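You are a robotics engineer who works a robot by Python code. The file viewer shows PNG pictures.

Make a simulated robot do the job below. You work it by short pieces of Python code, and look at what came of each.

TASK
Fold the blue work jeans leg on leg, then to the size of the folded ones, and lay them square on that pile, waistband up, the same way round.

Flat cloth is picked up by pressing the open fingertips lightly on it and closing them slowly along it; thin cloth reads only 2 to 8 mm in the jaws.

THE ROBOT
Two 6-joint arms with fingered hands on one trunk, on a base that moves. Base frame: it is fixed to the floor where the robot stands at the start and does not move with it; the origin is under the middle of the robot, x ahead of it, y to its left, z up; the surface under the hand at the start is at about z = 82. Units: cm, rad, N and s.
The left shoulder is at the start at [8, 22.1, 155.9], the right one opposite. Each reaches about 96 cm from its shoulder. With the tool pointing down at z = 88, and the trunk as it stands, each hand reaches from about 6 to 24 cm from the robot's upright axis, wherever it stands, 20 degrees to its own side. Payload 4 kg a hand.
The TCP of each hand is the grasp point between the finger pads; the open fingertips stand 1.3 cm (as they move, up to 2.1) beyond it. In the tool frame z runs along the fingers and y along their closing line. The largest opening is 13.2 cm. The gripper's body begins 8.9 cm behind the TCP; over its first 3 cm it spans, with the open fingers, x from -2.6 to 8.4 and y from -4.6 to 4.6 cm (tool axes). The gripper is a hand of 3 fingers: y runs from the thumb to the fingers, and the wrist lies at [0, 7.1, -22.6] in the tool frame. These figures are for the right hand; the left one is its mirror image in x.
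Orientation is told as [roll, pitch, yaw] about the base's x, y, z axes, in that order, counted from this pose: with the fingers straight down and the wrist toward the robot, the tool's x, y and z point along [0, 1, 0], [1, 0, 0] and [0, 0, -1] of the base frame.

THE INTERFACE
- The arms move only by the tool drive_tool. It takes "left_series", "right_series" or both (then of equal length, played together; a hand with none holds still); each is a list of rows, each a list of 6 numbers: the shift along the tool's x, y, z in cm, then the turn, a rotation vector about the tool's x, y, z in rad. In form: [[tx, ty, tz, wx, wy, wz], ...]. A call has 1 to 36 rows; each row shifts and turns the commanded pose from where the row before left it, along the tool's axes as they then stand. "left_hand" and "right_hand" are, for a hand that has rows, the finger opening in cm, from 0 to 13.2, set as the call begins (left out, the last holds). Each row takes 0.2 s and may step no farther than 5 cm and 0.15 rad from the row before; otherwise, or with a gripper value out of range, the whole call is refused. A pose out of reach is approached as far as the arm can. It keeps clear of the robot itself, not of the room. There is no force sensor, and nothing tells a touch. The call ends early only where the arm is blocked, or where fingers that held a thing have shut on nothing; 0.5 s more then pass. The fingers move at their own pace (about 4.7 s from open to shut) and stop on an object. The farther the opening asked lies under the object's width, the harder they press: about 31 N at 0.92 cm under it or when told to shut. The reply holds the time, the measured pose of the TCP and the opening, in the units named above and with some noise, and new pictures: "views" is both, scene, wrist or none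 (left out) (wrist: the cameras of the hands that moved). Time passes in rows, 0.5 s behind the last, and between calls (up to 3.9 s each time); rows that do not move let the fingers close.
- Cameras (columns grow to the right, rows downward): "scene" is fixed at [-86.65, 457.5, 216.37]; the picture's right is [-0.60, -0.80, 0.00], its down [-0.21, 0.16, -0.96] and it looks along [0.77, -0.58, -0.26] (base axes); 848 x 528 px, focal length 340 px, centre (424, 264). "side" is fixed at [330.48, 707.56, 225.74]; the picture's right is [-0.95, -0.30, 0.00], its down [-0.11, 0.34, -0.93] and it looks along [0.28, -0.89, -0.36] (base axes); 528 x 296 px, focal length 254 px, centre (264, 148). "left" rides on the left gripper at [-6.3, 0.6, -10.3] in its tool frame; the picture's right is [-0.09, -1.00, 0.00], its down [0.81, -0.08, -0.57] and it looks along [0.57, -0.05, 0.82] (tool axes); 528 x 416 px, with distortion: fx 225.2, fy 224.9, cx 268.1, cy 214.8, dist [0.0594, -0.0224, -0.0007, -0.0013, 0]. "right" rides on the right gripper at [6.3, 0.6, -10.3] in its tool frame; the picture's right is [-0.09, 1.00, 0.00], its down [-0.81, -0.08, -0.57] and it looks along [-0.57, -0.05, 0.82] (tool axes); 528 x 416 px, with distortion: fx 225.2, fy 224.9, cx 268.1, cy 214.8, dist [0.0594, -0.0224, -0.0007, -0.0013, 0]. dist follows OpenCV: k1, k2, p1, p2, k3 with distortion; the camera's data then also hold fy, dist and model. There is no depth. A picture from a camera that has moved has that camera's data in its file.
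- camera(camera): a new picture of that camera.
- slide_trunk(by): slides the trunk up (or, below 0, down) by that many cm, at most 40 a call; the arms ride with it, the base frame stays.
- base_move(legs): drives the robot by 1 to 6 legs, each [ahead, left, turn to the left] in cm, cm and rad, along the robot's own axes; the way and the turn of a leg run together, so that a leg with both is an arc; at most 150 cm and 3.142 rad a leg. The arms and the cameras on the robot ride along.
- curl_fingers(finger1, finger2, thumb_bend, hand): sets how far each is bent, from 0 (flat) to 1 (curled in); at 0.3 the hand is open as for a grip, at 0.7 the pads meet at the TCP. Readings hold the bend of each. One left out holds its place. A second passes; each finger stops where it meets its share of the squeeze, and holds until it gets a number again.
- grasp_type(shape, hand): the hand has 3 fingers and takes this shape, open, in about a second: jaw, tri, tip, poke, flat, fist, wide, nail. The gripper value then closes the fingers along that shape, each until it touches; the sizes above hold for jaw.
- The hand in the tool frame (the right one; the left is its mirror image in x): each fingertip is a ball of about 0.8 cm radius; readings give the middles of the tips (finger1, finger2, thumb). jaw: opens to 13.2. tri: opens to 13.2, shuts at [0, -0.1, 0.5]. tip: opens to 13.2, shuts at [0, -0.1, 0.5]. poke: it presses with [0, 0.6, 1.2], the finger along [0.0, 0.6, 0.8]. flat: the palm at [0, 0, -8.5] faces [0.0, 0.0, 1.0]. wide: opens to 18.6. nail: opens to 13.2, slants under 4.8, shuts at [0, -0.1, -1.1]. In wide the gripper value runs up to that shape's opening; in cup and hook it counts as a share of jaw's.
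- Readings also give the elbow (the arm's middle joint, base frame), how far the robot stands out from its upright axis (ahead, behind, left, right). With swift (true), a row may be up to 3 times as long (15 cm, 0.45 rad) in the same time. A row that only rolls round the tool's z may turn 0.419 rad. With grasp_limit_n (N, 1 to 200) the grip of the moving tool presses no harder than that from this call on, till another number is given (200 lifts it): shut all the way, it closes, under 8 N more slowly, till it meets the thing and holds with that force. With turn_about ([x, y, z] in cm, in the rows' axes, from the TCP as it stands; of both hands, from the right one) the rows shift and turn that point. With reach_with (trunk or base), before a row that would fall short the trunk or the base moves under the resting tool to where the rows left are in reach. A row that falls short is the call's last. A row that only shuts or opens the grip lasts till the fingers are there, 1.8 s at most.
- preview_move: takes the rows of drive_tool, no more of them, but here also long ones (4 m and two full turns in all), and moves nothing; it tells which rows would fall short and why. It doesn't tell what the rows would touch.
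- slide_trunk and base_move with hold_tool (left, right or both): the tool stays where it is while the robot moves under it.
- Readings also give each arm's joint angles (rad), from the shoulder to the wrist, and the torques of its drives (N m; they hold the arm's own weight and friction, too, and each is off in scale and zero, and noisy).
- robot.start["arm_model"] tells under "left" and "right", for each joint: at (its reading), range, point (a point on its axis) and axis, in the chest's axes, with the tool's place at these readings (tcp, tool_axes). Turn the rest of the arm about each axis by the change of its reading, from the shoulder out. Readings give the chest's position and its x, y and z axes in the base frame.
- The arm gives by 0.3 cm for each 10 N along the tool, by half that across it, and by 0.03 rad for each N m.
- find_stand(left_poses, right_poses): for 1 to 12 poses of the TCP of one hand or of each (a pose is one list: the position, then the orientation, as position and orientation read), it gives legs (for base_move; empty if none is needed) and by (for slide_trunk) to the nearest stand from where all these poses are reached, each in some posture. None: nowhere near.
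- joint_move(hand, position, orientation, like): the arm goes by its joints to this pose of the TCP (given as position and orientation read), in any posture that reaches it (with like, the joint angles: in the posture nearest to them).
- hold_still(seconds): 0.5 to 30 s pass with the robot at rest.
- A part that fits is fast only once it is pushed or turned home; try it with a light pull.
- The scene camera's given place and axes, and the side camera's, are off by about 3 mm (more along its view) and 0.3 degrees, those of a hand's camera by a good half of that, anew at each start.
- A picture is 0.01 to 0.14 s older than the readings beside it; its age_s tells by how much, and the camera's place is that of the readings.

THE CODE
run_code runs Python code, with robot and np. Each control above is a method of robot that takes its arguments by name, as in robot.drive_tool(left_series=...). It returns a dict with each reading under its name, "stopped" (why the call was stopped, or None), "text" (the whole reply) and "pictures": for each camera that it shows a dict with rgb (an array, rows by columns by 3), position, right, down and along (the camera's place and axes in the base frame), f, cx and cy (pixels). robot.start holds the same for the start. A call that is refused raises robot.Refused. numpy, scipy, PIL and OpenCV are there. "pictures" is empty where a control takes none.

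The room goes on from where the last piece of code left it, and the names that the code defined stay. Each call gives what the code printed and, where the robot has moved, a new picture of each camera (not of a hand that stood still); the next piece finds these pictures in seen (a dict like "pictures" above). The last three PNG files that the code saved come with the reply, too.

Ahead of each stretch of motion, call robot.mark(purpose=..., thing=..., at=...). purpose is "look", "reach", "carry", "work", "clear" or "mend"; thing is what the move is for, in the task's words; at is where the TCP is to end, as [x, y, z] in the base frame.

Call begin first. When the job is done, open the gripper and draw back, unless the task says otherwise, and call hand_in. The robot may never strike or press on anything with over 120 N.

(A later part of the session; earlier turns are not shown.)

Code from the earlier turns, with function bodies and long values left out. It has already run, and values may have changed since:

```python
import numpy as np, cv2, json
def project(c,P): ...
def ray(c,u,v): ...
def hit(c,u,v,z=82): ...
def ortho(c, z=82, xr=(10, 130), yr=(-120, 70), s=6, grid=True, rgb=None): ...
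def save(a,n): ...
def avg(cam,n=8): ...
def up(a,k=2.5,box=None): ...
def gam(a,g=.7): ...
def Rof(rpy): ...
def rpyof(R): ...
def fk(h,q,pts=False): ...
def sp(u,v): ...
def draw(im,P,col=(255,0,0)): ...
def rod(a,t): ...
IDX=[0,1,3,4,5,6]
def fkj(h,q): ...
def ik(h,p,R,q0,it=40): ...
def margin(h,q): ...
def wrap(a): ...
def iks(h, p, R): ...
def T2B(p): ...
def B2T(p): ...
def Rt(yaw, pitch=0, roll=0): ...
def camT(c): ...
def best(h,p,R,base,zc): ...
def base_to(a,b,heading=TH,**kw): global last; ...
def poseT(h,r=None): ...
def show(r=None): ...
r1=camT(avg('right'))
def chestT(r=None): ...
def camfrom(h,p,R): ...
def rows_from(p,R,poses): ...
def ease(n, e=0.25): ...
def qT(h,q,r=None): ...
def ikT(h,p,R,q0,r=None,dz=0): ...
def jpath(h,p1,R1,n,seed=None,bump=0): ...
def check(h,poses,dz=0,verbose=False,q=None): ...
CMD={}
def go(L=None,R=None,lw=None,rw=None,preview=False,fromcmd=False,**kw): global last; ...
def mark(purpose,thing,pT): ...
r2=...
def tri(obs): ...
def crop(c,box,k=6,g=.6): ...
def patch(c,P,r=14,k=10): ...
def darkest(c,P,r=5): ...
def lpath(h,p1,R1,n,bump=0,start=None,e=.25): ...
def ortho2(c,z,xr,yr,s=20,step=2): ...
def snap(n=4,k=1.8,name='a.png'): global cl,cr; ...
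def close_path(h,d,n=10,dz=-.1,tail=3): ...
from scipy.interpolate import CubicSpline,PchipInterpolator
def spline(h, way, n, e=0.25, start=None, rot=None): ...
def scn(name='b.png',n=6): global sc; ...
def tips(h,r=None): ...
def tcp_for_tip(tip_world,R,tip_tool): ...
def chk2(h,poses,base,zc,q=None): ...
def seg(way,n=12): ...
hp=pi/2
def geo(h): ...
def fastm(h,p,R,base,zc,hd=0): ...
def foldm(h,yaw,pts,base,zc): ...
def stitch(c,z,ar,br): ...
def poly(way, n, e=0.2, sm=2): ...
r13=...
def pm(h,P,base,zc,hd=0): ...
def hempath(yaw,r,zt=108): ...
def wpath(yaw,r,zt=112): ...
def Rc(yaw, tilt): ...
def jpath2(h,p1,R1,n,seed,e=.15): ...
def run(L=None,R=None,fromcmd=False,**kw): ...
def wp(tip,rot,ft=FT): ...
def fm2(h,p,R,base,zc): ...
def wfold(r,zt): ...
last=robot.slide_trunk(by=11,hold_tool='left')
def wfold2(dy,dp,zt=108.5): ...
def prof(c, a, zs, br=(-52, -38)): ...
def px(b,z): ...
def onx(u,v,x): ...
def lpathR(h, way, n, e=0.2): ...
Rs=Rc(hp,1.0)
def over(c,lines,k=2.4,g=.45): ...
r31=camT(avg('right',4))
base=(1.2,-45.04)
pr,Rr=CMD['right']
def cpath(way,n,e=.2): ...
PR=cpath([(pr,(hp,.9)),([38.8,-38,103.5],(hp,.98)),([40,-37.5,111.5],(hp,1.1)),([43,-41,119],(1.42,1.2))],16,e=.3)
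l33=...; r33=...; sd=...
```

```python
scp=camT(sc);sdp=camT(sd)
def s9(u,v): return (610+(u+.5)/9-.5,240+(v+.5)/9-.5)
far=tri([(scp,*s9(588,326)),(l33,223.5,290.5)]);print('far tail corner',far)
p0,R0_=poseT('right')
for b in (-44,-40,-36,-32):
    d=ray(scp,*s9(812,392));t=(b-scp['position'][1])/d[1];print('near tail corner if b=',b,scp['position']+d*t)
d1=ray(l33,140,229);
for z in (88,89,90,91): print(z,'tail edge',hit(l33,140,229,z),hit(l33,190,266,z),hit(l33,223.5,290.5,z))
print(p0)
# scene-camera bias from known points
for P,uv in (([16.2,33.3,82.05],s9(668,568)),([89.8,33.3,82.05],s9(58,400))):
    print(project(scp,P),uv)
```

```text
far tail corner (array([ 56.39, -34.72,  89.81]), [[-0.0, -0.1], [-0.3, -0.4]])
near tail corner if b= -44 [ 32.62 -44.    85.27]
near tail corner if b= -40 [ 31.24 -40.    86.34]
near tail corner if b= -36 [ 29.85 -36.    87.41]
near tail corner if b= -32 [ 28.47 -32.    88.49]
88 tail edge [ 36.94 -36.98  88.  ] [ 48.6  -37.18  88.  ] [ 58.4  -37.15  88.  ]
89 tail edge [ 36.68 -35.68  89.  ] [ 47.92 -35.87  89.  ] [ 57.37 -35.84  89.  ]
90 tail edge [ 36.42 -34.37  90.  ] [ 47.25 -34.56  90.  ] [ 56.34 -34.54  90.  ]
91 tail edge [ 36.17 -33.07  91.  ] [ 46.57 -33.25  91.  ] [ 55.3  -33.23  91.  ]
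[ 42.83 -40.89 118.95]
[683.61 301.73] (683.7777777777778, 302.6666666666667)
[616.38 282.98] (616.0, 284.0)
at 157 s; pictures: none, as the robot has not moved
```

```python
pr,Rr=CMD['right']
YF=-hp+.04
PR=cpath([(pr,(1.42,1.2)),([53,-55,119.6],(.78,1.2)),([56,-75,120],(.05,1.2)),([48,-96,120.7],(-.68,1.2)),([37.5,-112,121],(-1.26,1.2)),([32.5,-119,119.5],(YF,1.18))],36,e=.3)
check('right',PR)
if run(None,PR,fromcmd=True):
    r34=camT(avg('right',4));save(gam(up(r34['rgb'],2),.5),'a.png');print(last['right_fingertips'])
    sc=avg('scene',10);save(gam(up(sc['rgb'],14,(680,235,760,300)),.8),'c.png')
    sd=avg('side',6);save(up(sd['rgb'],14,(430,75,500,120)),'b.png')
```

```text
right min margin 0.1 at row 0 max dq 0.07 end q [ 0.97  0.17  1.98 -0.25 -1.73  0.46] min z 119.0
right 36 max step 4.06 0.133
every row is in reach
right fingertips at the last pose, as now bent (base frame): [[20.4, -122.7, 119.8], [18.0, -122.7, 120.0], [19.3, -121.3, 117.5]]
t 168.4 stopped None base [  1.2  -45.04] -0.002 chest z 155.37
  left [ 34.96  -6.08 105.86] [ 0.07 -0.08 -2.3 ] w 12.99 q [ 0.6  -0.3   2.29 -0.09 -1.37 -2.88] tau [-0.86  3.99  7.32 -0.17  0.49  0.08]
  right [  32.67 -118.91  119.59] [ 0.01 -1.18 -1.53] w 1.04 q [ 0.98  0.16  2.   -0.25 -1.73  0.46] tau [ 0.81 15.64 10.45 -0.82  1.88  0.13]
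[[1.24, 0.44, 0.62], [-1.21, 0.57, 0.63], [-0.04, -2.19, 0.3]]
at 169 s; pictures: scene, right, side, a.png, c.png, b.png
```

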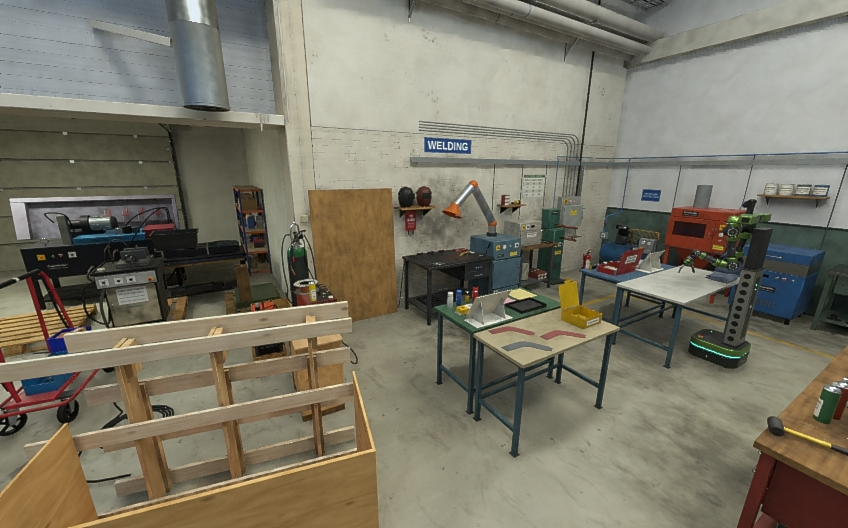

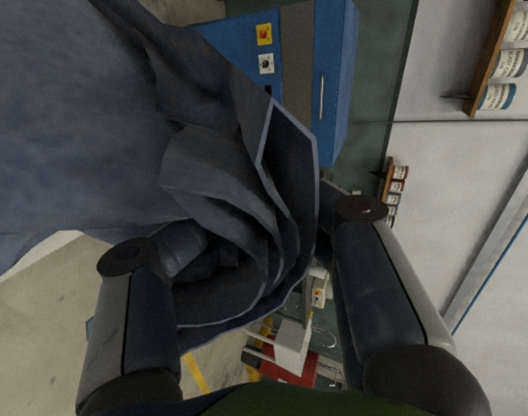

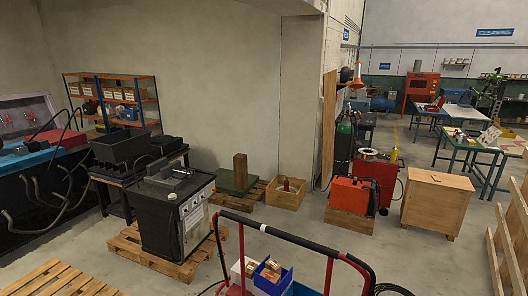

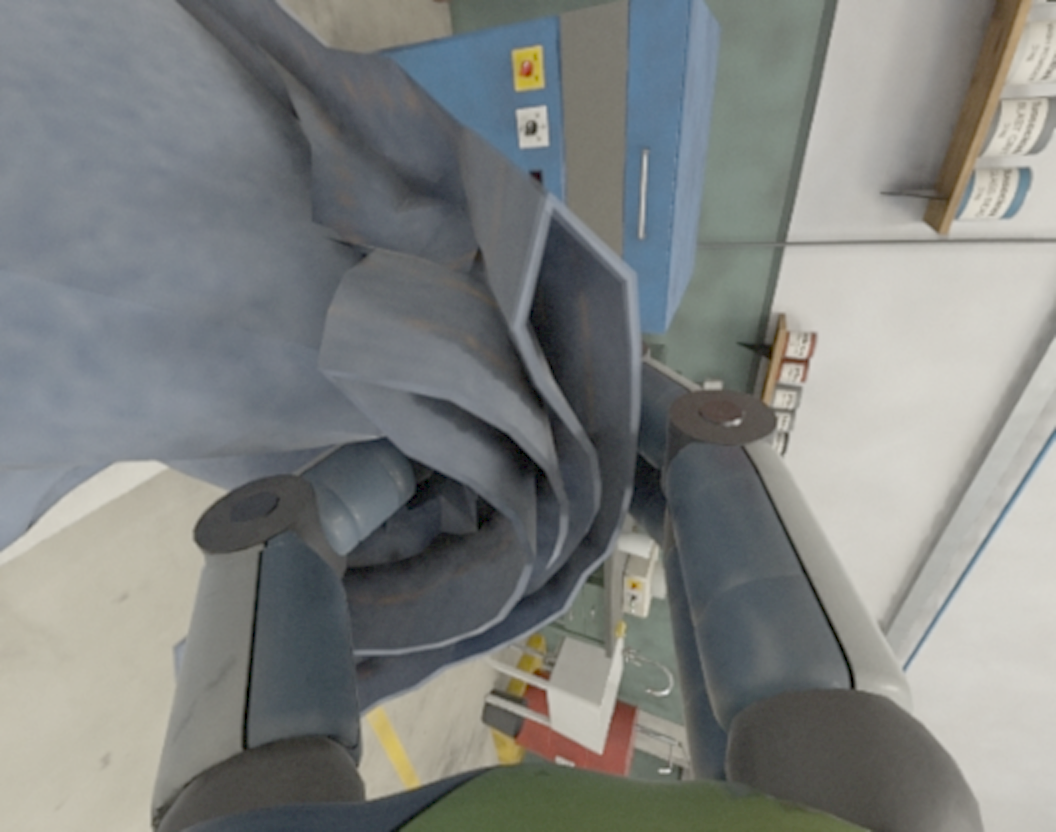

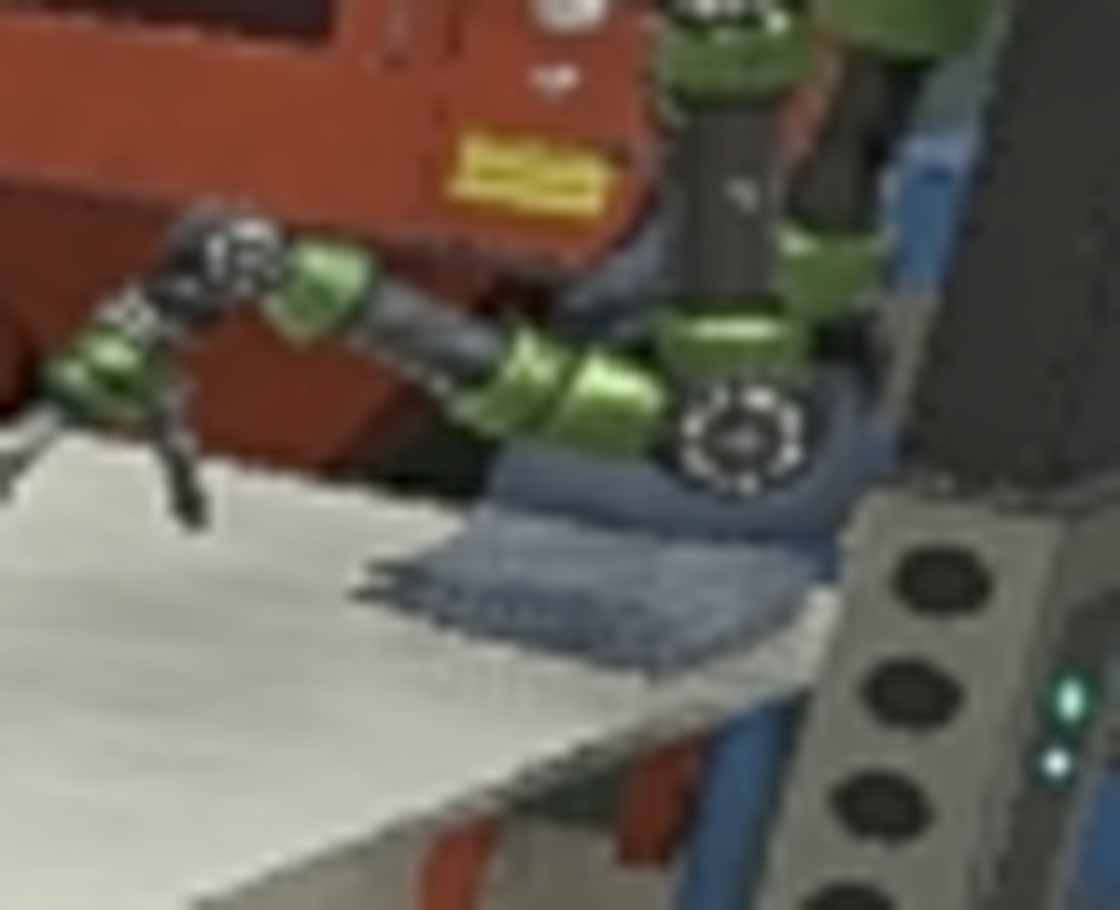

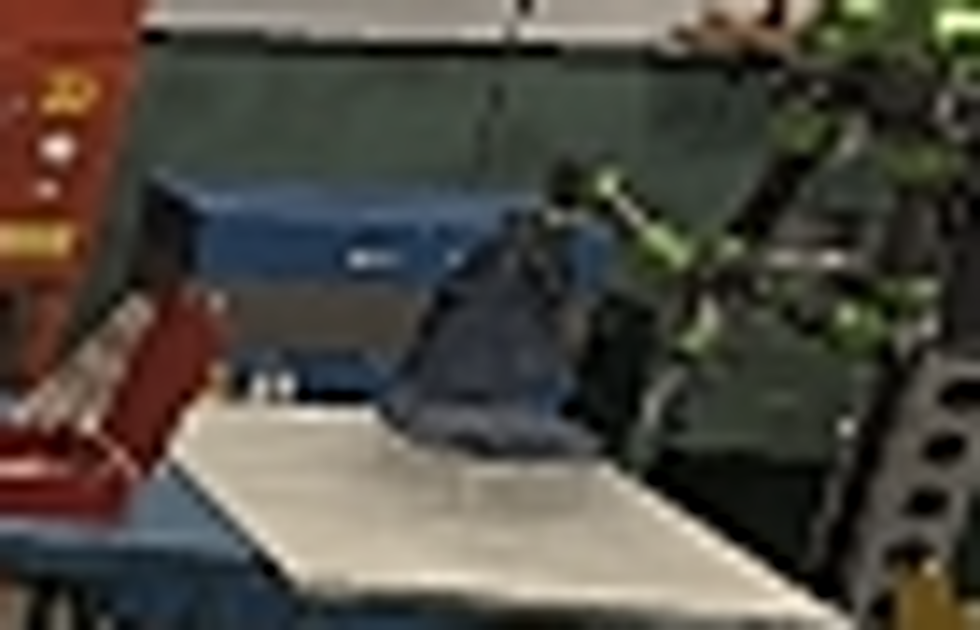

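```python
print('pile corners in r34',project(r34,[[24,-125.8,86.8],[22,-125,84.5],[20.3,-108,86.8]]))
for z in (89.5,90.3,91): print('tail near corner',hit(r34,82,231,z))
pr,Rr=CMD['right']
LAY=[(pr,(YF,1.18)),([32.2,-117.3,114.8],(YF,1.12)),([32,-112,108],(YF,1.0)),([31.6,-106,101.8],(YF,.9)),([31,-101.3,97.3],(YF,.85))]
PR=cpath(LAY,20,e=.3)
def armpts(h,q):
    cP,cR=chestT();p,R,_,Ps=fkj(h,q);K=[cP+cR@x for x in (Ps[1],Ps[2],Ps[4],p)]
    return np.vstack([np.linspace(K[i],K[i+1],6) for i in range(3)])
q=np.array(last['right_joint angles']);RP=[]
for p,R in PR[::4]+[(np.array([32,-94.7,90.8]),Rc(YF,1.0)),(np.array([32,-84,92]),Rc(YF,1.0))]:
    q,_=ikT('right',p,R,q);RP.append(armpts('right',q))
RP=np.vstack(RP)
pile2=np.array([[a,b,z] for a in (18,48) for b in (-125,-87) for z in (83,90)],float)
cP,cR=chestT();res=[];rng=np.random.default_rng(1)
tgt=project(scp,[[30,-98,94],[20,-90,88],[46,-90,88]])
for k in range(60000):
    q=np.array([rng.uniform(-1.1,-.2),rng.uniform(.2,1.3),0,rng.uniform(.45,1.6),rng.uniform(-1.2,1.2),rng.uniform(-1.85,-.5),rng.uniform(-2.9,-.8)])
    p,R,_,_=fkj('left',q);p=cP+cR@p;R=cR@R
    if p[2]<98 or p[1]>-50: continue
    c=camfrom('left',p,R);uv=project(c,pile2)
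    if np.isnan(uv).any(): continue
    ok=((uv[:,0]>10)&(uv[:,0]<518)&(uv[:,1]>8)&((uv[:,1]<145)|((uv[:,0]>150)&(uv[:,0]<380)&(uv[:,1]<380))))
    if ok.sum()<8: continue
    A=armpts('left',q);d=np.linalg.norm(A[:,None]-RP[None],axis=2).min()
    if d<22: continue
    if np.linalg.norm(project(scp,A)[:,None]-tgt[None],axis=2).min()<8: continue
    ar=cv2.contourArea(cv2.convexHull(uv[1::2].astype(np.float32)))
    res.append((ar,q,p,rpyof(R),c['position'],d))
res.sort(key=lambda x:-x[0])
for r in res[:8]: print(round(r[0]),r[1][IDX],r[2],r[3],r[4],round(r[5]))
```

```text
pile corners in r34 [[ 82.62 201.46]
 [ 74.17 213.54]
 [-75.67 321.83]]
tail near corner [  21.45 -122.68   89.5 ]
tail near corner [  21.85 -122.37   90.3 ]
tail near corner [  22.19 -122.11   91.  ]
22744 [-1.    1.1   0.76 -0.4  -1.01 -2.5 ] [ 55.31 -89.27 127.51] [0.13 0.23 2.68] [ 56.16 -81.37 136.56] 24
22024 [-0.82  0.86  0.73  0.15 -0.66 -2.68] [ 57.04 -84.53 111.78] [0.51 0.11 2.69] [ 60.42 -74.58 117.65] 26
21811 [-1.02  0.93  1.1  -0.41 -1.17 -2.48] [ 52.3  -86.47 127.94] [0.17 0.24 2.74] [ 52.77 -78.19 136.68] 23
20702 [-0.9   1.14  0.54 -0.16 -0.91 -2.51] [ 56.97 -87.02 121.65] [0.28 0.04 2.72] [ 59.72 -78.63 129.85] 26
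20286 [-0.89  1.14  0.47  0.04 -0.94 -2.63] [ 53.73 -86.62 119.27] [ 0.35 -0.1   2.64] [ 58.38 -78.48 126.83] 23
19841 [-0.76  0.9   0.59  0.4  -0.58 -2.88] [ 58.45 -83.66 110.64] [0.6  0.09 2.67] [ 62.42 -73.42 115.58] 27
19618 [-0.92  1.3   0.52 -0.22 -0.96 -2.55] [ 59.03 -89.15 132.99] [0.24 0.15 2.69] [ 60.95 -80.71 141.36] 27
19558 [-0.83  0.86  1.17 -0.09 -1.34 -2.28] [ 54.67 -80.12 124.64] [ 0.45 -0.12  3.  ] [ 56.32 -70.19 131.25] 27
at 169 s; pictures: none, as the robot has not moved
```

```python
print('tail corner in r33',project(r33,[56.4,-34.7,89.8]),'expected in r34',project(r34,[18.9,-126.3,90.4]))
PL=jpath2('left',[57,-83,112],Rof([.48,.11,2.7]),26,[-.82,.86,0,.73,.15,-.66,-2.68],e=.25)
check('left',PL)
q=np.array(last['left_joint angles']);dm=99;RA=armpts('right',np.array(last['right_joint angles']))
for p,R in PL:
    q,_=ikT('left',p,R,q);dm=min(dm,np.linalg.norm(armpts('left',q)[:,None]-RA[None],axis=2).min())
print('clearance',dm)
mark('look','pile of folded jeans',PL[-1][0])
if dm>20 and run(PL,None):
    l35=camT(avg('left',4));save(gam(up(l35['rgb'],2.4),.6),'a.png')
    sc=avg('scene',10);save(gam(up(sc['rgb'],14,(680,235,760,300)),.8),'c.png')
    save(np.hstack([ortho2(l35,z,(12,54),(-134,-82),12) for z in (87,90)]),'b.png')
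```

```text
tail corner in r33 [118.71 221.04] expected in r34 [118.8 231.6]
left min margin 0.14 at row 0 max dq 0.07 end q [-0.81  0.81  0.84  0.11 -0.73 -2.66] min z 102.8
clearance 31.47994990492702
left 26 max step 5.21 0.066
every row is in reach
left fingertips at the last pose, as now bent (base frame): [[41.3, -84.2, 110.0], [40.1, -86.0, 111.1], [53.3, -92.9, 112.3]]
Traceback (most recent call last):
  File "code68", line 10, in <module>
    if dm>20 and run(PL,None):
                 ~~~^^^^^^^^^
  File "code45", line 5, in run
    go(L,R,fromcmd=fromcmd,**kw);return True
    ~~^^^^^^^^^^^^^^^^^^^^^^^^^^
  File "code9", line 46, in go
    last=robot.drive_tool(**a,**kw)
Refused: row 19 steps farther than a row can; nothing moved
at 169 s; pictures: scene, side
```

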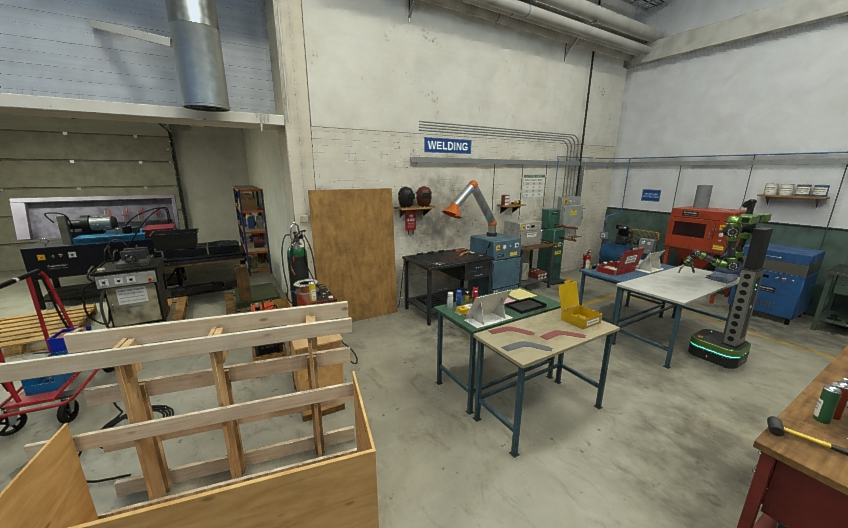

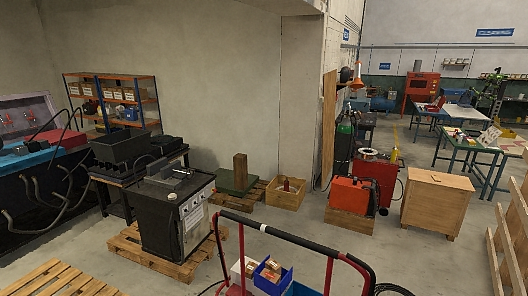

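```python
PL=jpath2('left',[57,-83,112],Rof([.48,.11,2.7]),29,[-.82,.86,0,.73,.15,-.66,-2.68],e=.25)
if run(PL,None):
    l35=camT(avg('left',4));save(gam(up(l35['rgb'],2.4),.6),'a.png')
    sc=avg('scene',10);save(gam(up(sc['rgb'],14,(680,235,760,300)),.8),'c.png')
    save(np.hstack([ortho2(l35,z,(12,54),(-134,-82),12) for z in (87,90)]),'b.png')
```

```text
left 29 max step 4.67 0.06
every row is in reach
left fingertips at the last pose, as now bent (base frame): [[41.3, -84.2, 110.0], [40.1, -86.0, 111.1], [53.3, -92.9, 112.3]]
t 176.0 stopped None base [  1.2  -45.04] -0.002 chest z 155.37
  left [ 56.58 -82.95 111.85] [0.48 0.11 2.69] w 12.99 q [-0.82  0.77  0.91  0.1  -0.77 -2.65] tau [-0.67 23.95  7.6   0.12  0.68  0.02]
  right [  32.68 -118.91  119.62] [ 0.01 -1.18 -1.53] w 1.04 q [ 0.98  0.15  2.01 -0.25 -1.74  0.46] tau [ 0.6  16.16 10.33 -0.78  1.79  0.06]
at 178 s; pictures: scene, left, side, a.png, c.png, b.png
```

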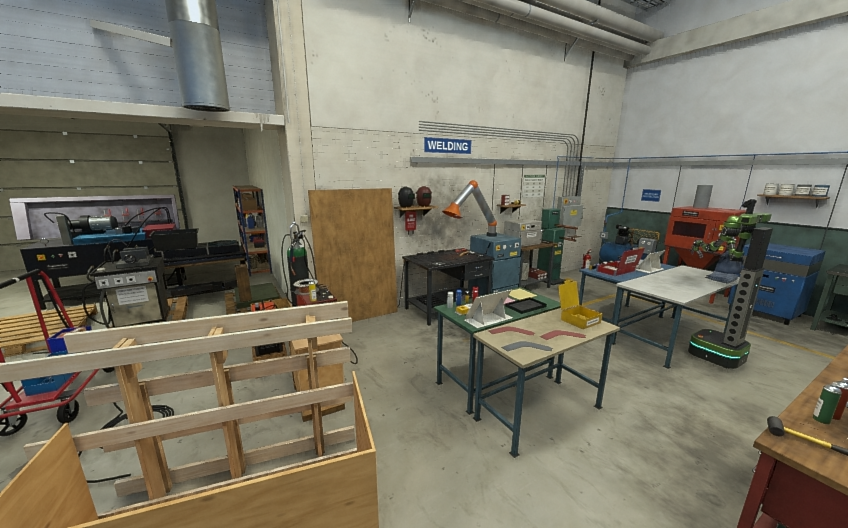

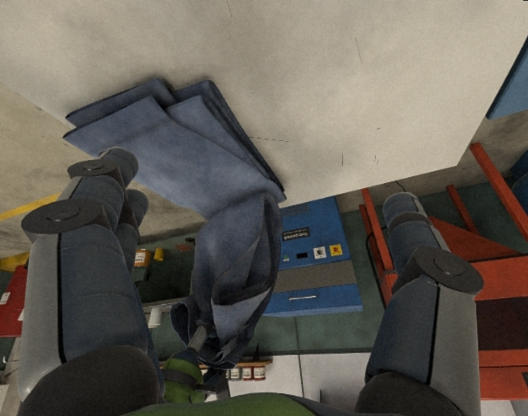

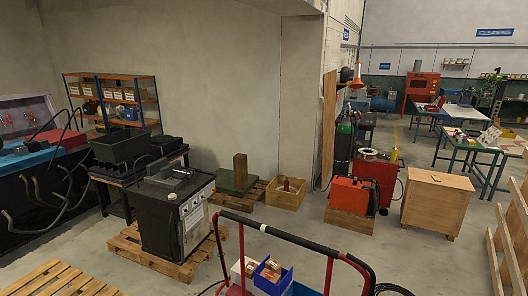

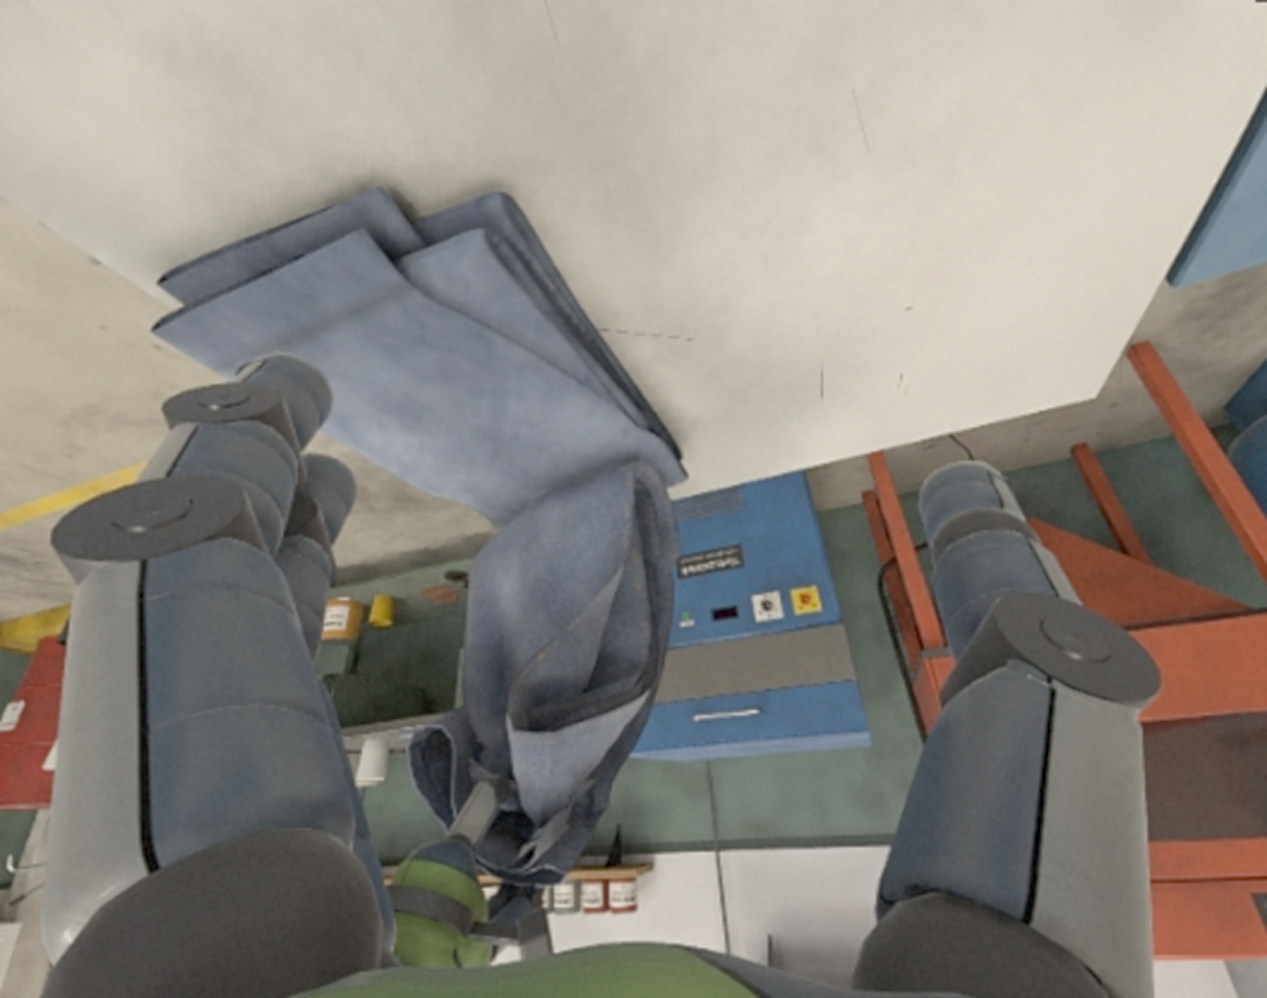

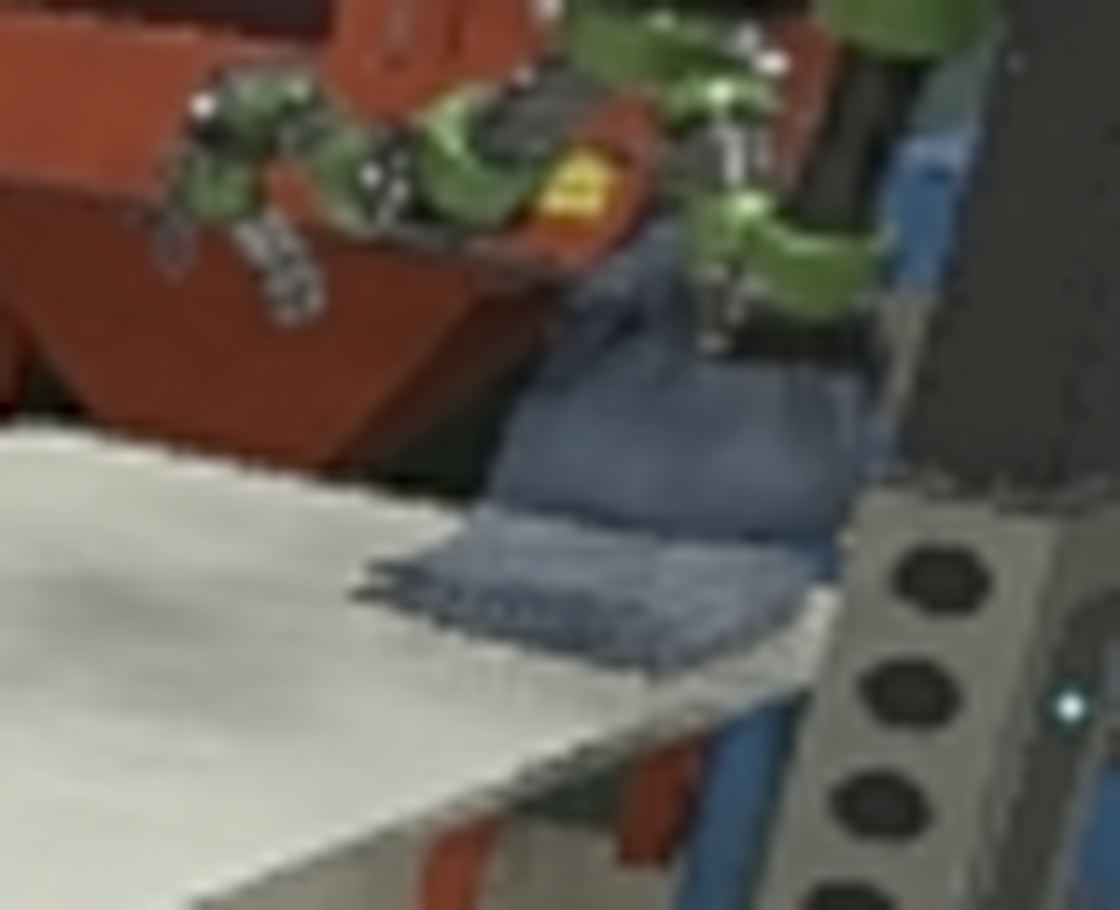

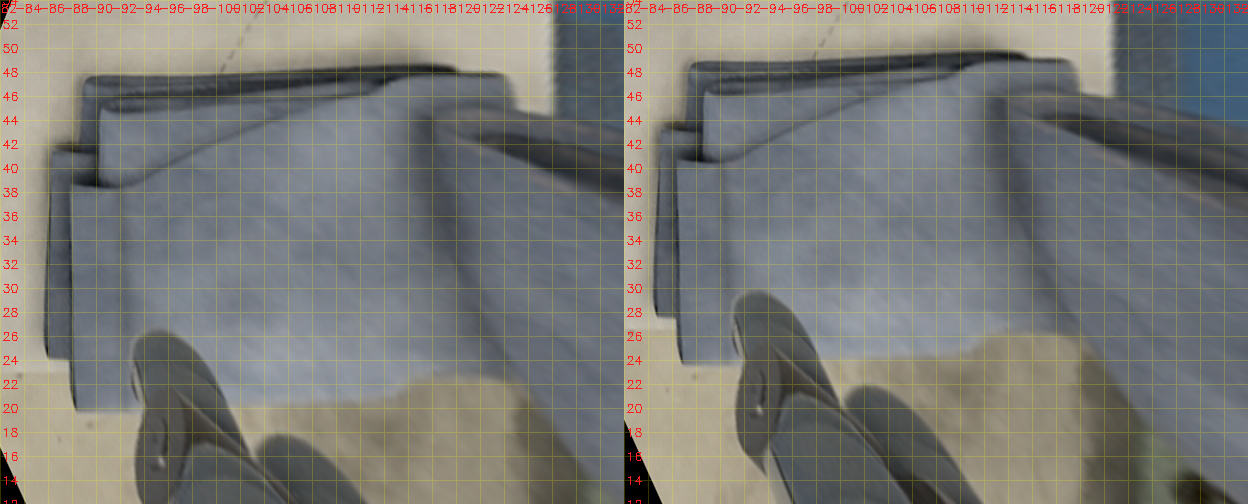

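```python
scp=camT(sc);r35=camT(avg('right',4))
def s14(u,v): return (680+(u+.5)/14-.5,235+(v+.5)/14-.5-.9)
save(crop(l35,(180,160,310,260),9,.55),'a.png')
save(crop(r35,(0,170,150,320),7,.45),'b.png')
print('tail far corner',tri([(l35,268,191.5),(scp,*s14(490,500))]))
print('pile far thigh corner',tri([(l35,285.5,199),(r2,169.5,8)]))
print('pile waist far corner',tri([(l35,151,95.5),(r2,247,258),(r13,461,59)]))
print('pile waist near corner',tri([(l35,63,137),(r2,338,250),(r1,28.5,378.5)]))
print('pile knee far corner',tri([(l35,201,95),(r2,212,244.5)]))
print('low waist near corner',tri([(l35,66,117.5),(r1,42.5,359)]))
print('low waist far corner',tri([(l35,157,78),(r2,239.5,252.5),(r13,431,43)]))
for z in (87,88,89,90): print(z,hit(l35,268,191.5,z),hit(l35,240,201,z),hit(l35,208,219,z),hit(r35,82,231,z))
```

```text
tail far corner (array([  45.22, -116.36,   88.77]), [[-0.4, 1.3], [-0.2, 0.2]])
pile far thigh corner (array([  47.62, -124.29,   86.89]), [[0.5, 0.1], [1.1, 0.8]])
pile waist far corner (array([ 37.95, -88.09,  86.05]), [[-1.4, -1.9], [0.3, -0.4], [4.2, -2.7]])
pile waist near corner (array([ 19.06, -88.76,  86.21]), [[1.0, 0.3], [-0.1, 0.2], [-0.6, -0.1]])
pile knee far corner (array([ 44.47, -91.21,  85.77]), [[0.4, -0.0], [0.2, 0.1]])
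low waist near corner (array([ 20.38, -87.52,  83.38]), [[0.6, -0.1], [-0.6, 0.2]])
low waist far corner (array([ 39.22, -87.7 ,  83.43]), [[0.1, -1.6], [0.4, 0.1], [2.7, -0.4]])
87 [  44.64 -118.47   87.  ] [  36.27 -119.46   87.  ] [  22.88 -124.6    87.  ] [  20.22 -123.66   87.  ]
88 [  45.14 -117.     88.  ] [  37.03 -117.97   88.  ] [  24.08 -122.93   88.  ] [  20.72 -123.28   88.  ]
89 [  45.63 -115.54   89.  ] [  37.8  -116.47   89.  ] [  25.28 -121.27   89.  ] [  21.21 -122.89   89.  ]
90 [  46.13 -114.08   90.  ] [  38.56 -114.97   90.  ] [  26.47 -119.61   90.  ] [  21.7  -122.51   90.  ]
at 182 s; pictures: a.png, b.png
```

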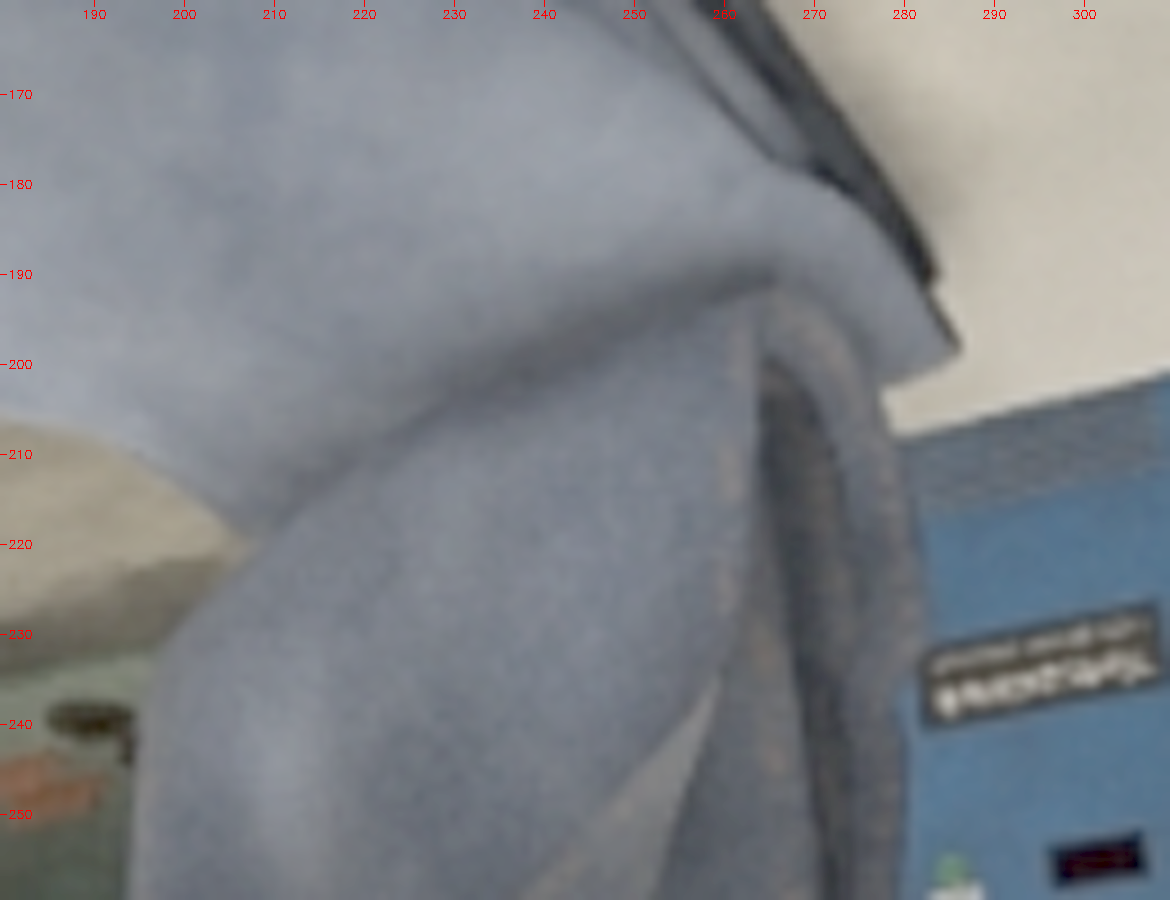

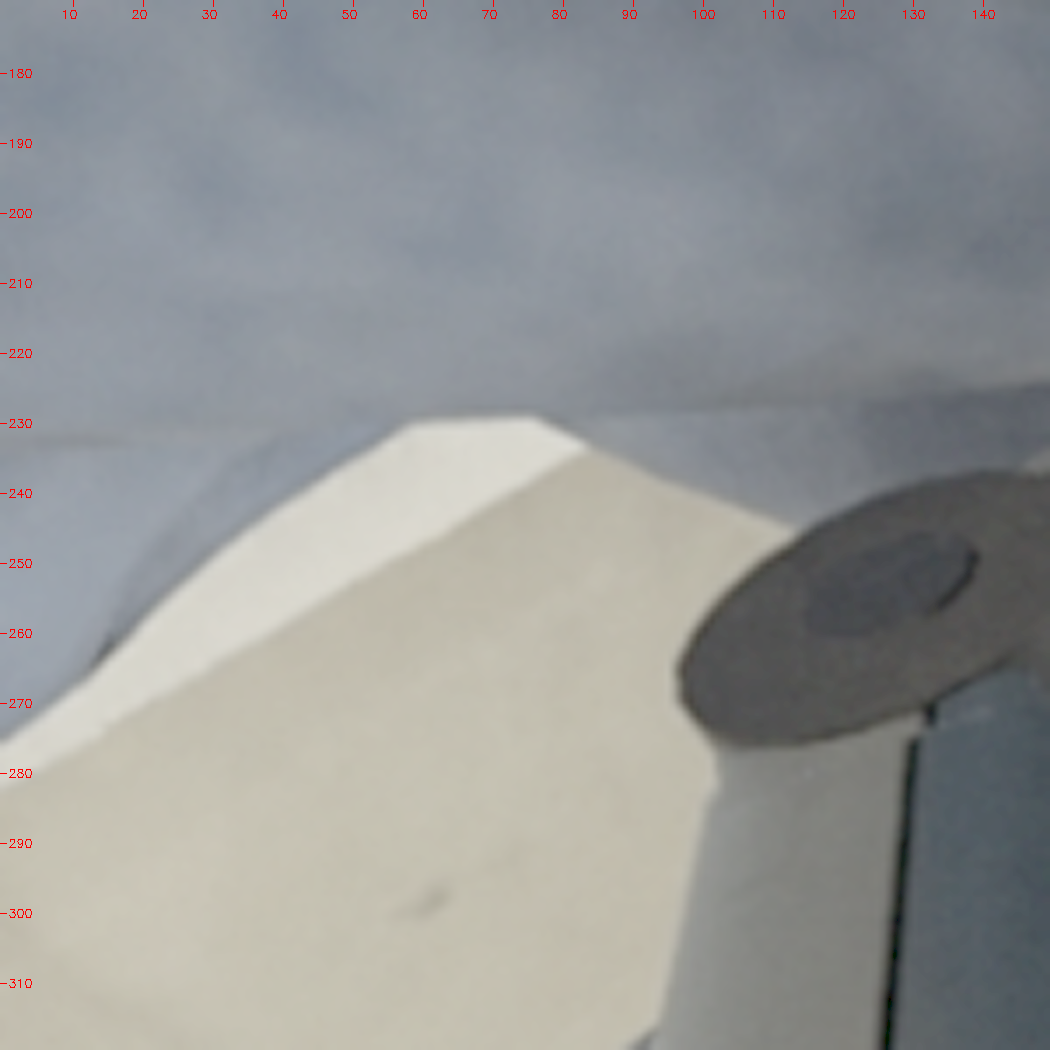

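```python
pr,Rr=CMD['right']
PR=cpath([(pr,(YF,1.18)),([32.5,-121,121.8],(YF,1.19)),([32.7,-125,122.3],(YF,1.2))],8,e=.45)
check('right',PR)
mark('carry','folded blue work jeans',[32,-94.7,90.8])
if run(None,PR,fromcmd=True):
    l36=camT(avg('left',4));r36=camT(avg('right',4));sc=avg('scene',10);scp=camT(sc)
    save(crop(l36,(150,150,330,400),4.5,.55),'a.png')
    save(gam(up(r36['rgb'],2),.5),'b.png')
    save(gam(up(sc['rgb'],14,(680,235,760,300)),.8),'c.png');print(last['right_fingertips'])
```

```text
right min margin 0.24 at row 3 max dq 0.04 end q [ 1.04  0.31  1.87 -0.23 -1.72  0.4 ] min z 119.8
right 8 max step 1.34 0.004
every row is in reach
right fingertips at the last pose, as now bent (base frame): [[20.0, -128.6, 122.6], [17.6, -128.5, 122.7], [18.9, -127.3, 120.2]]
t 184.5 stopped None base [  1.2  -45.04] -0.002 chest z 155.37
  left [ 56.62 -83.02 111.8 ] [0.48 0.11 2.69] w 12.99 q [-0.82  0.77  0.91  0.1  -0.77 -2.66] tau [-0.95 23.11  7.98  0.05  0.58  0.01]
  right [  32.88 -124.92  122.35] [ 0.   -1.2  -1.53] w 1.04 q [ 1.04  0.3   1.89 -0.22 -1.73  0.39] tau [ 1.11 19.49  9.91 -0.61  1.87  0.07]
[[1.24, 0.44, 0.62], [-1.21, 0.57, 0.63], [-0.04, -2.19, 0.3]]
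at 186 s; pictures: scene, right, side, a.png, b.png, c.png
```

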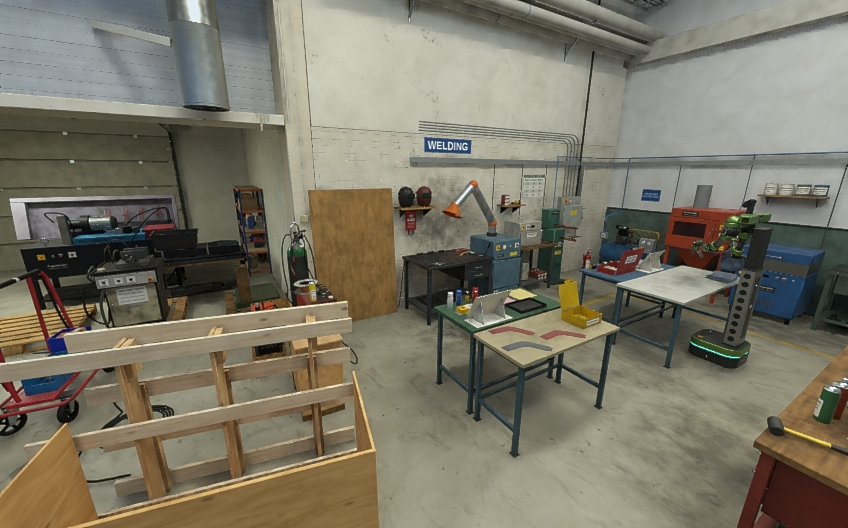

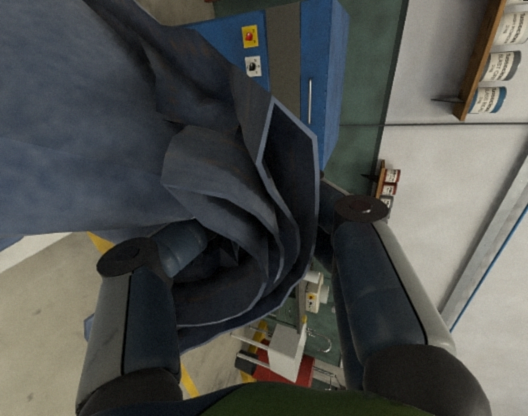

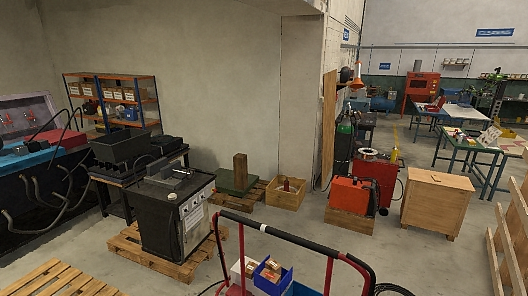

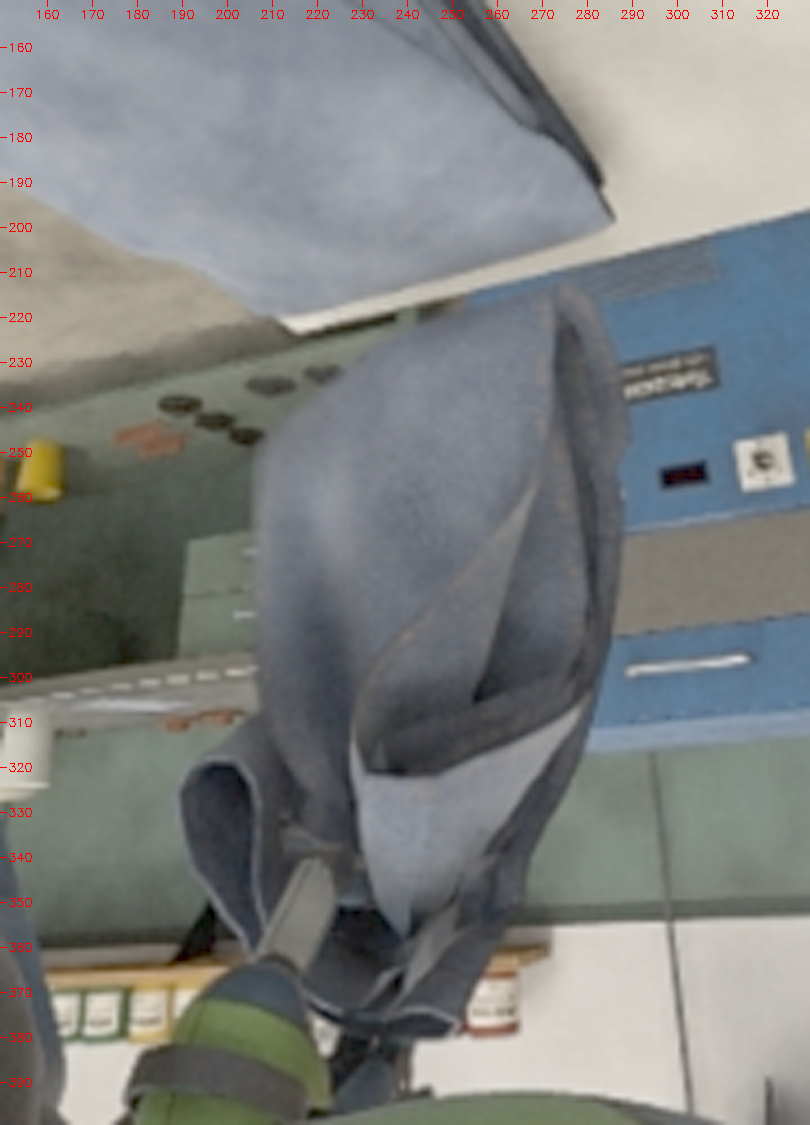

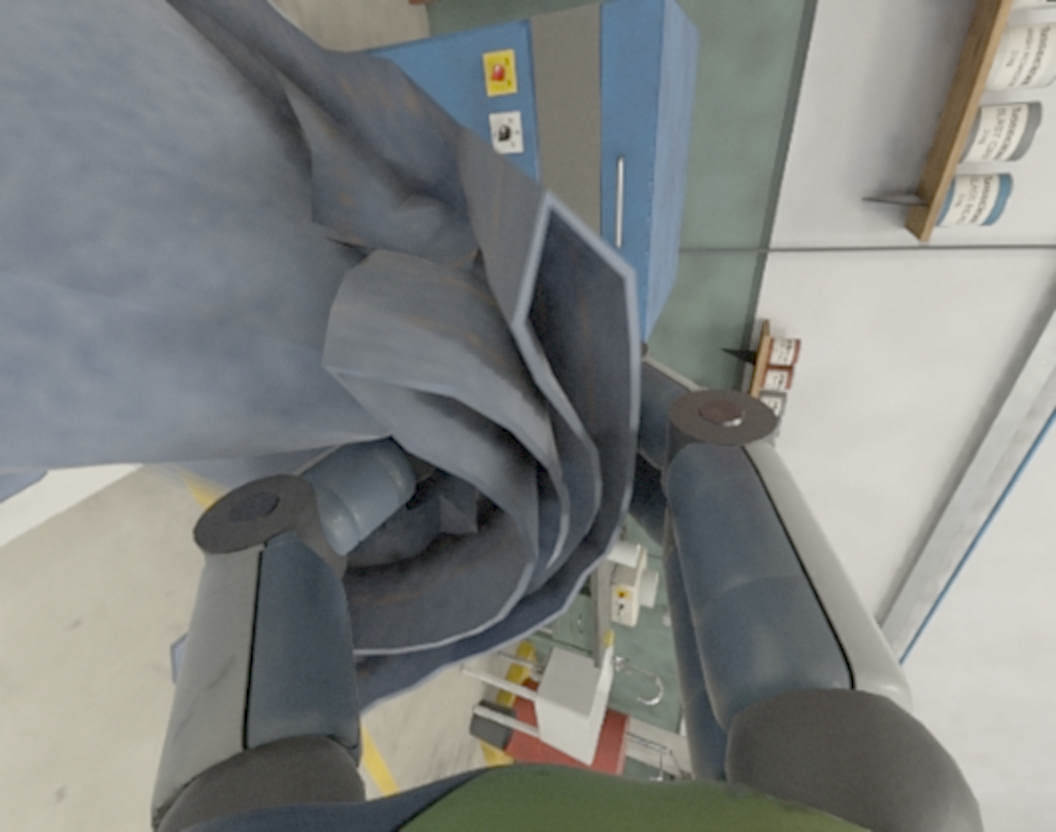

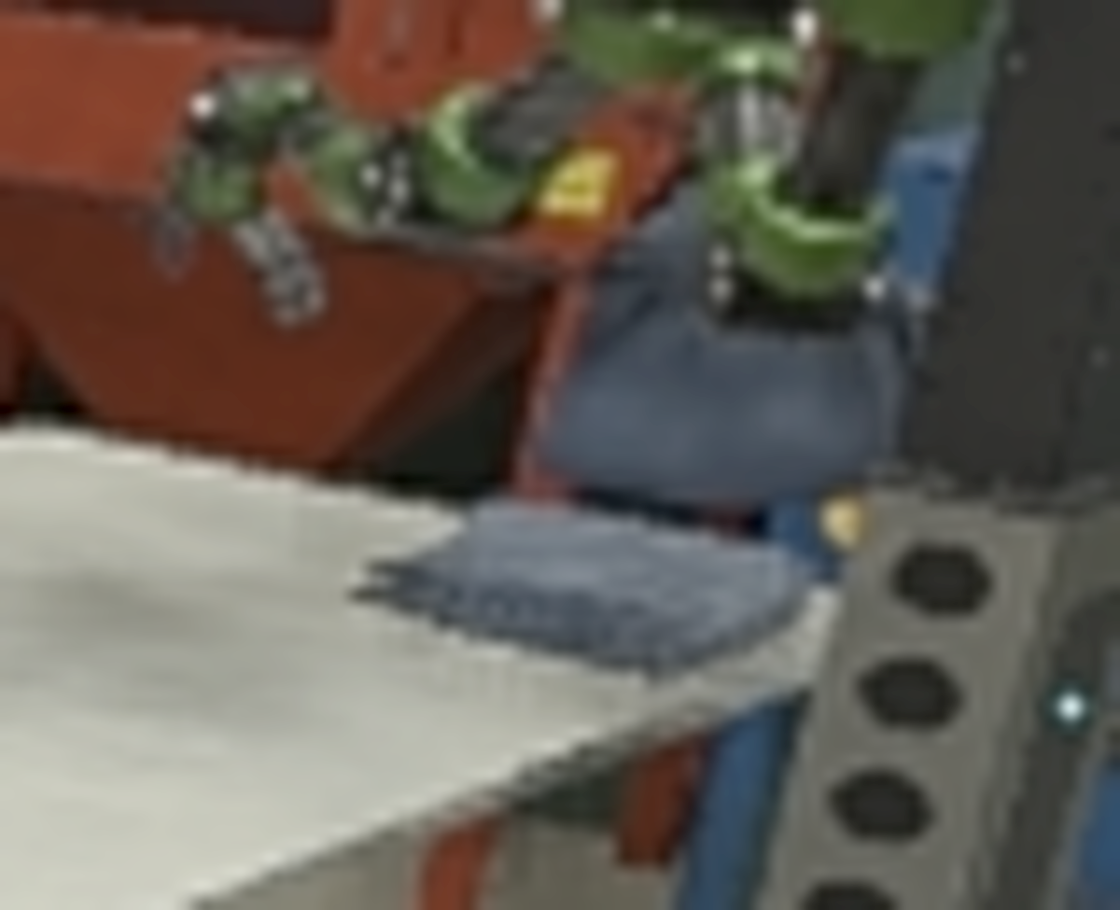

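```python
print('far',tri([(l36,274,212),(scp,*s14(537,462))]))
print('near',tri([(l36,208,248),(r36,74,232)]),tri([(l36,208,248),(scp,*s14(868,482)),(r36,74,232)]))
for z in (90.5,91.5,92.5): print(z,[hit(l36,u,v,z) for u,v in ((274,212),(255,217),(240,222),(225,231),(212,243))])
for b in (-122,-125,-128):
    out=[]
    for uv in ((537,462),(620,497),(700,505),(790,500),(868,482)):
        d=ray(scp,*s14(*uv));out.append((scp['position']+d*(b-scp['position'][1])/d[1])[[0,2]])
    print(b,out)
print('waist centre-fold corner',tri([(l36,193,322),(r36,87,322)]))
print(poseT('right')[0])
```

```text
far (array([  44.35, -122.26,   91.69]), [[-0.6, 2.4], [-0.4, 0.3]])
near (array([  22.79, -126.95,   95.28]), [[2.8, -0.6], [0.4, 6.5]]) (array([  21.98, -127.67,   94.78]), [[1.9, -1.0], [-0.7, 0.1], [7.1, 7.5]])
90.5 [array([  44.25, -123.27,   90.5 ]), array([  38.63, -123.6 ,   90.5 ]), array([  33.63, -124.48,   90.5 ]), array([  26.78, -127.98,   90.5 ]), array([  17.8 , -134.73,   90.5 ])]
91.5 [array([  44.82, -121.44,   91.5 ]), array([  39.41, -121.76,   91.5 ]), array([  34.59, -122.61,   91.5 ]), array([  27.98, -125.98,   91.5 ]), array([  19.33, -132.49,   91.5 ])]
92.5 [array([  45.39, -119.62,   92.5 ]), array([  40.19, -119.92,   92.5 ]), array([  35.55, -120.74,   92.5 ]), array([  29.19, -123.98,   92.5 ]), array([  20.87, -130.25,   92.5 ])]
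-122 [array([43.93, 92.32]), array([37.13, 90.49]), array([31.16, 91.19]), array([24.86, 93.25]), array([19.76, 96.24])]
-125 [array([44.89, 91.66]), array([38.05, 89.83]), array([32.05, 90.53]), array([25.71, 92.6 ]), array([20.59, 95.61])]
-128 [array([45.84, 91.01]), array([38.97, 89.16]), array([32.94, 89.86]), array([26.57, 91.95]), array([21.42, 94.97])]
waist centre-fold corner (array([  27.05, -117.81,  114.67]), [[5.0, -3.2], [3.4, 21.1]])
[  32.88 -124.92  122.35]
at 186 s; pictures: none, as the robot has not moved
```

```python
pr,Rr=CMD['right']
PR=cpath([(pr,(YF,1.2)),([33.3,-126.7,119.3],(YF,1.17)),([33.3,-124,116],(YF,1.12)),([33,-118.5,112.8],(YF,1.07)),([32.7,-113,109],(YF,1.0)),([32.3,-107.8,104.7],(YF,.93)),([31.7,-103,100.2],(YF,.88))],26,e=.2)
check('right',PR)
if run(None,PR,fromcmd=True):
    l37=camT(avg('left',4));r37=camT(avg('right',4));sc=avg('scene',8);scp=camT(sc)
    save(gam(np.vstack([up(l37['rgb'],3,(30,60,360,330)),up(r37['rgb'],3,(0,100,330,400))]),.55),'a.png')
    save(ortho2(l37,89,(12,54),(-134,-82),20),'b.png')
    save(gam(up(sc['rgb'],14,(680,245,760,300)),.8),'c.png');print(last['right_fingertips'])
```

```text
right min margin 0.29 at row 0 max dq 0.03 end q [ 0.79 -0.17  1.92 -0.12 -1.61  0.72] min z 100.2
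right 26 max step 1.83 0.02
every row is in reach
right fingertips at the last pose, as now bent (base frame): [[21.3, -106.7, 100.2], [18.9, -106.7, 100.3], [20.3, -104.7, 98.4]]
t 193.8 stopped None base [  1.2  -45.04] -0.002 chest z 155.37
  left [ 56.6  -82.99 111.82] [0.48 0.11 2.69] w 12.99 q [-0.82  0.78  0.9   0.1  -0.76 -2.66] tau [-1.13 24.63  8.21  0.01  0.63  0.06]
  right [  31.78 -102.97  100.27] [-0.   -0.89 -1.53] w 1.07 q [ 0.8  -0.18  1.93 -0.12 -1.61  0.71] tau [-0.38  6.62  9.43  0.03  0.28  0.  ]
[[1.24, 0.44, 0.62], [-1.17, 0.39, 0.44], [0.01, -2.3, 0.34]]
at 195 s; pictures: scene, right, side, a.png, b.png, c.png
```

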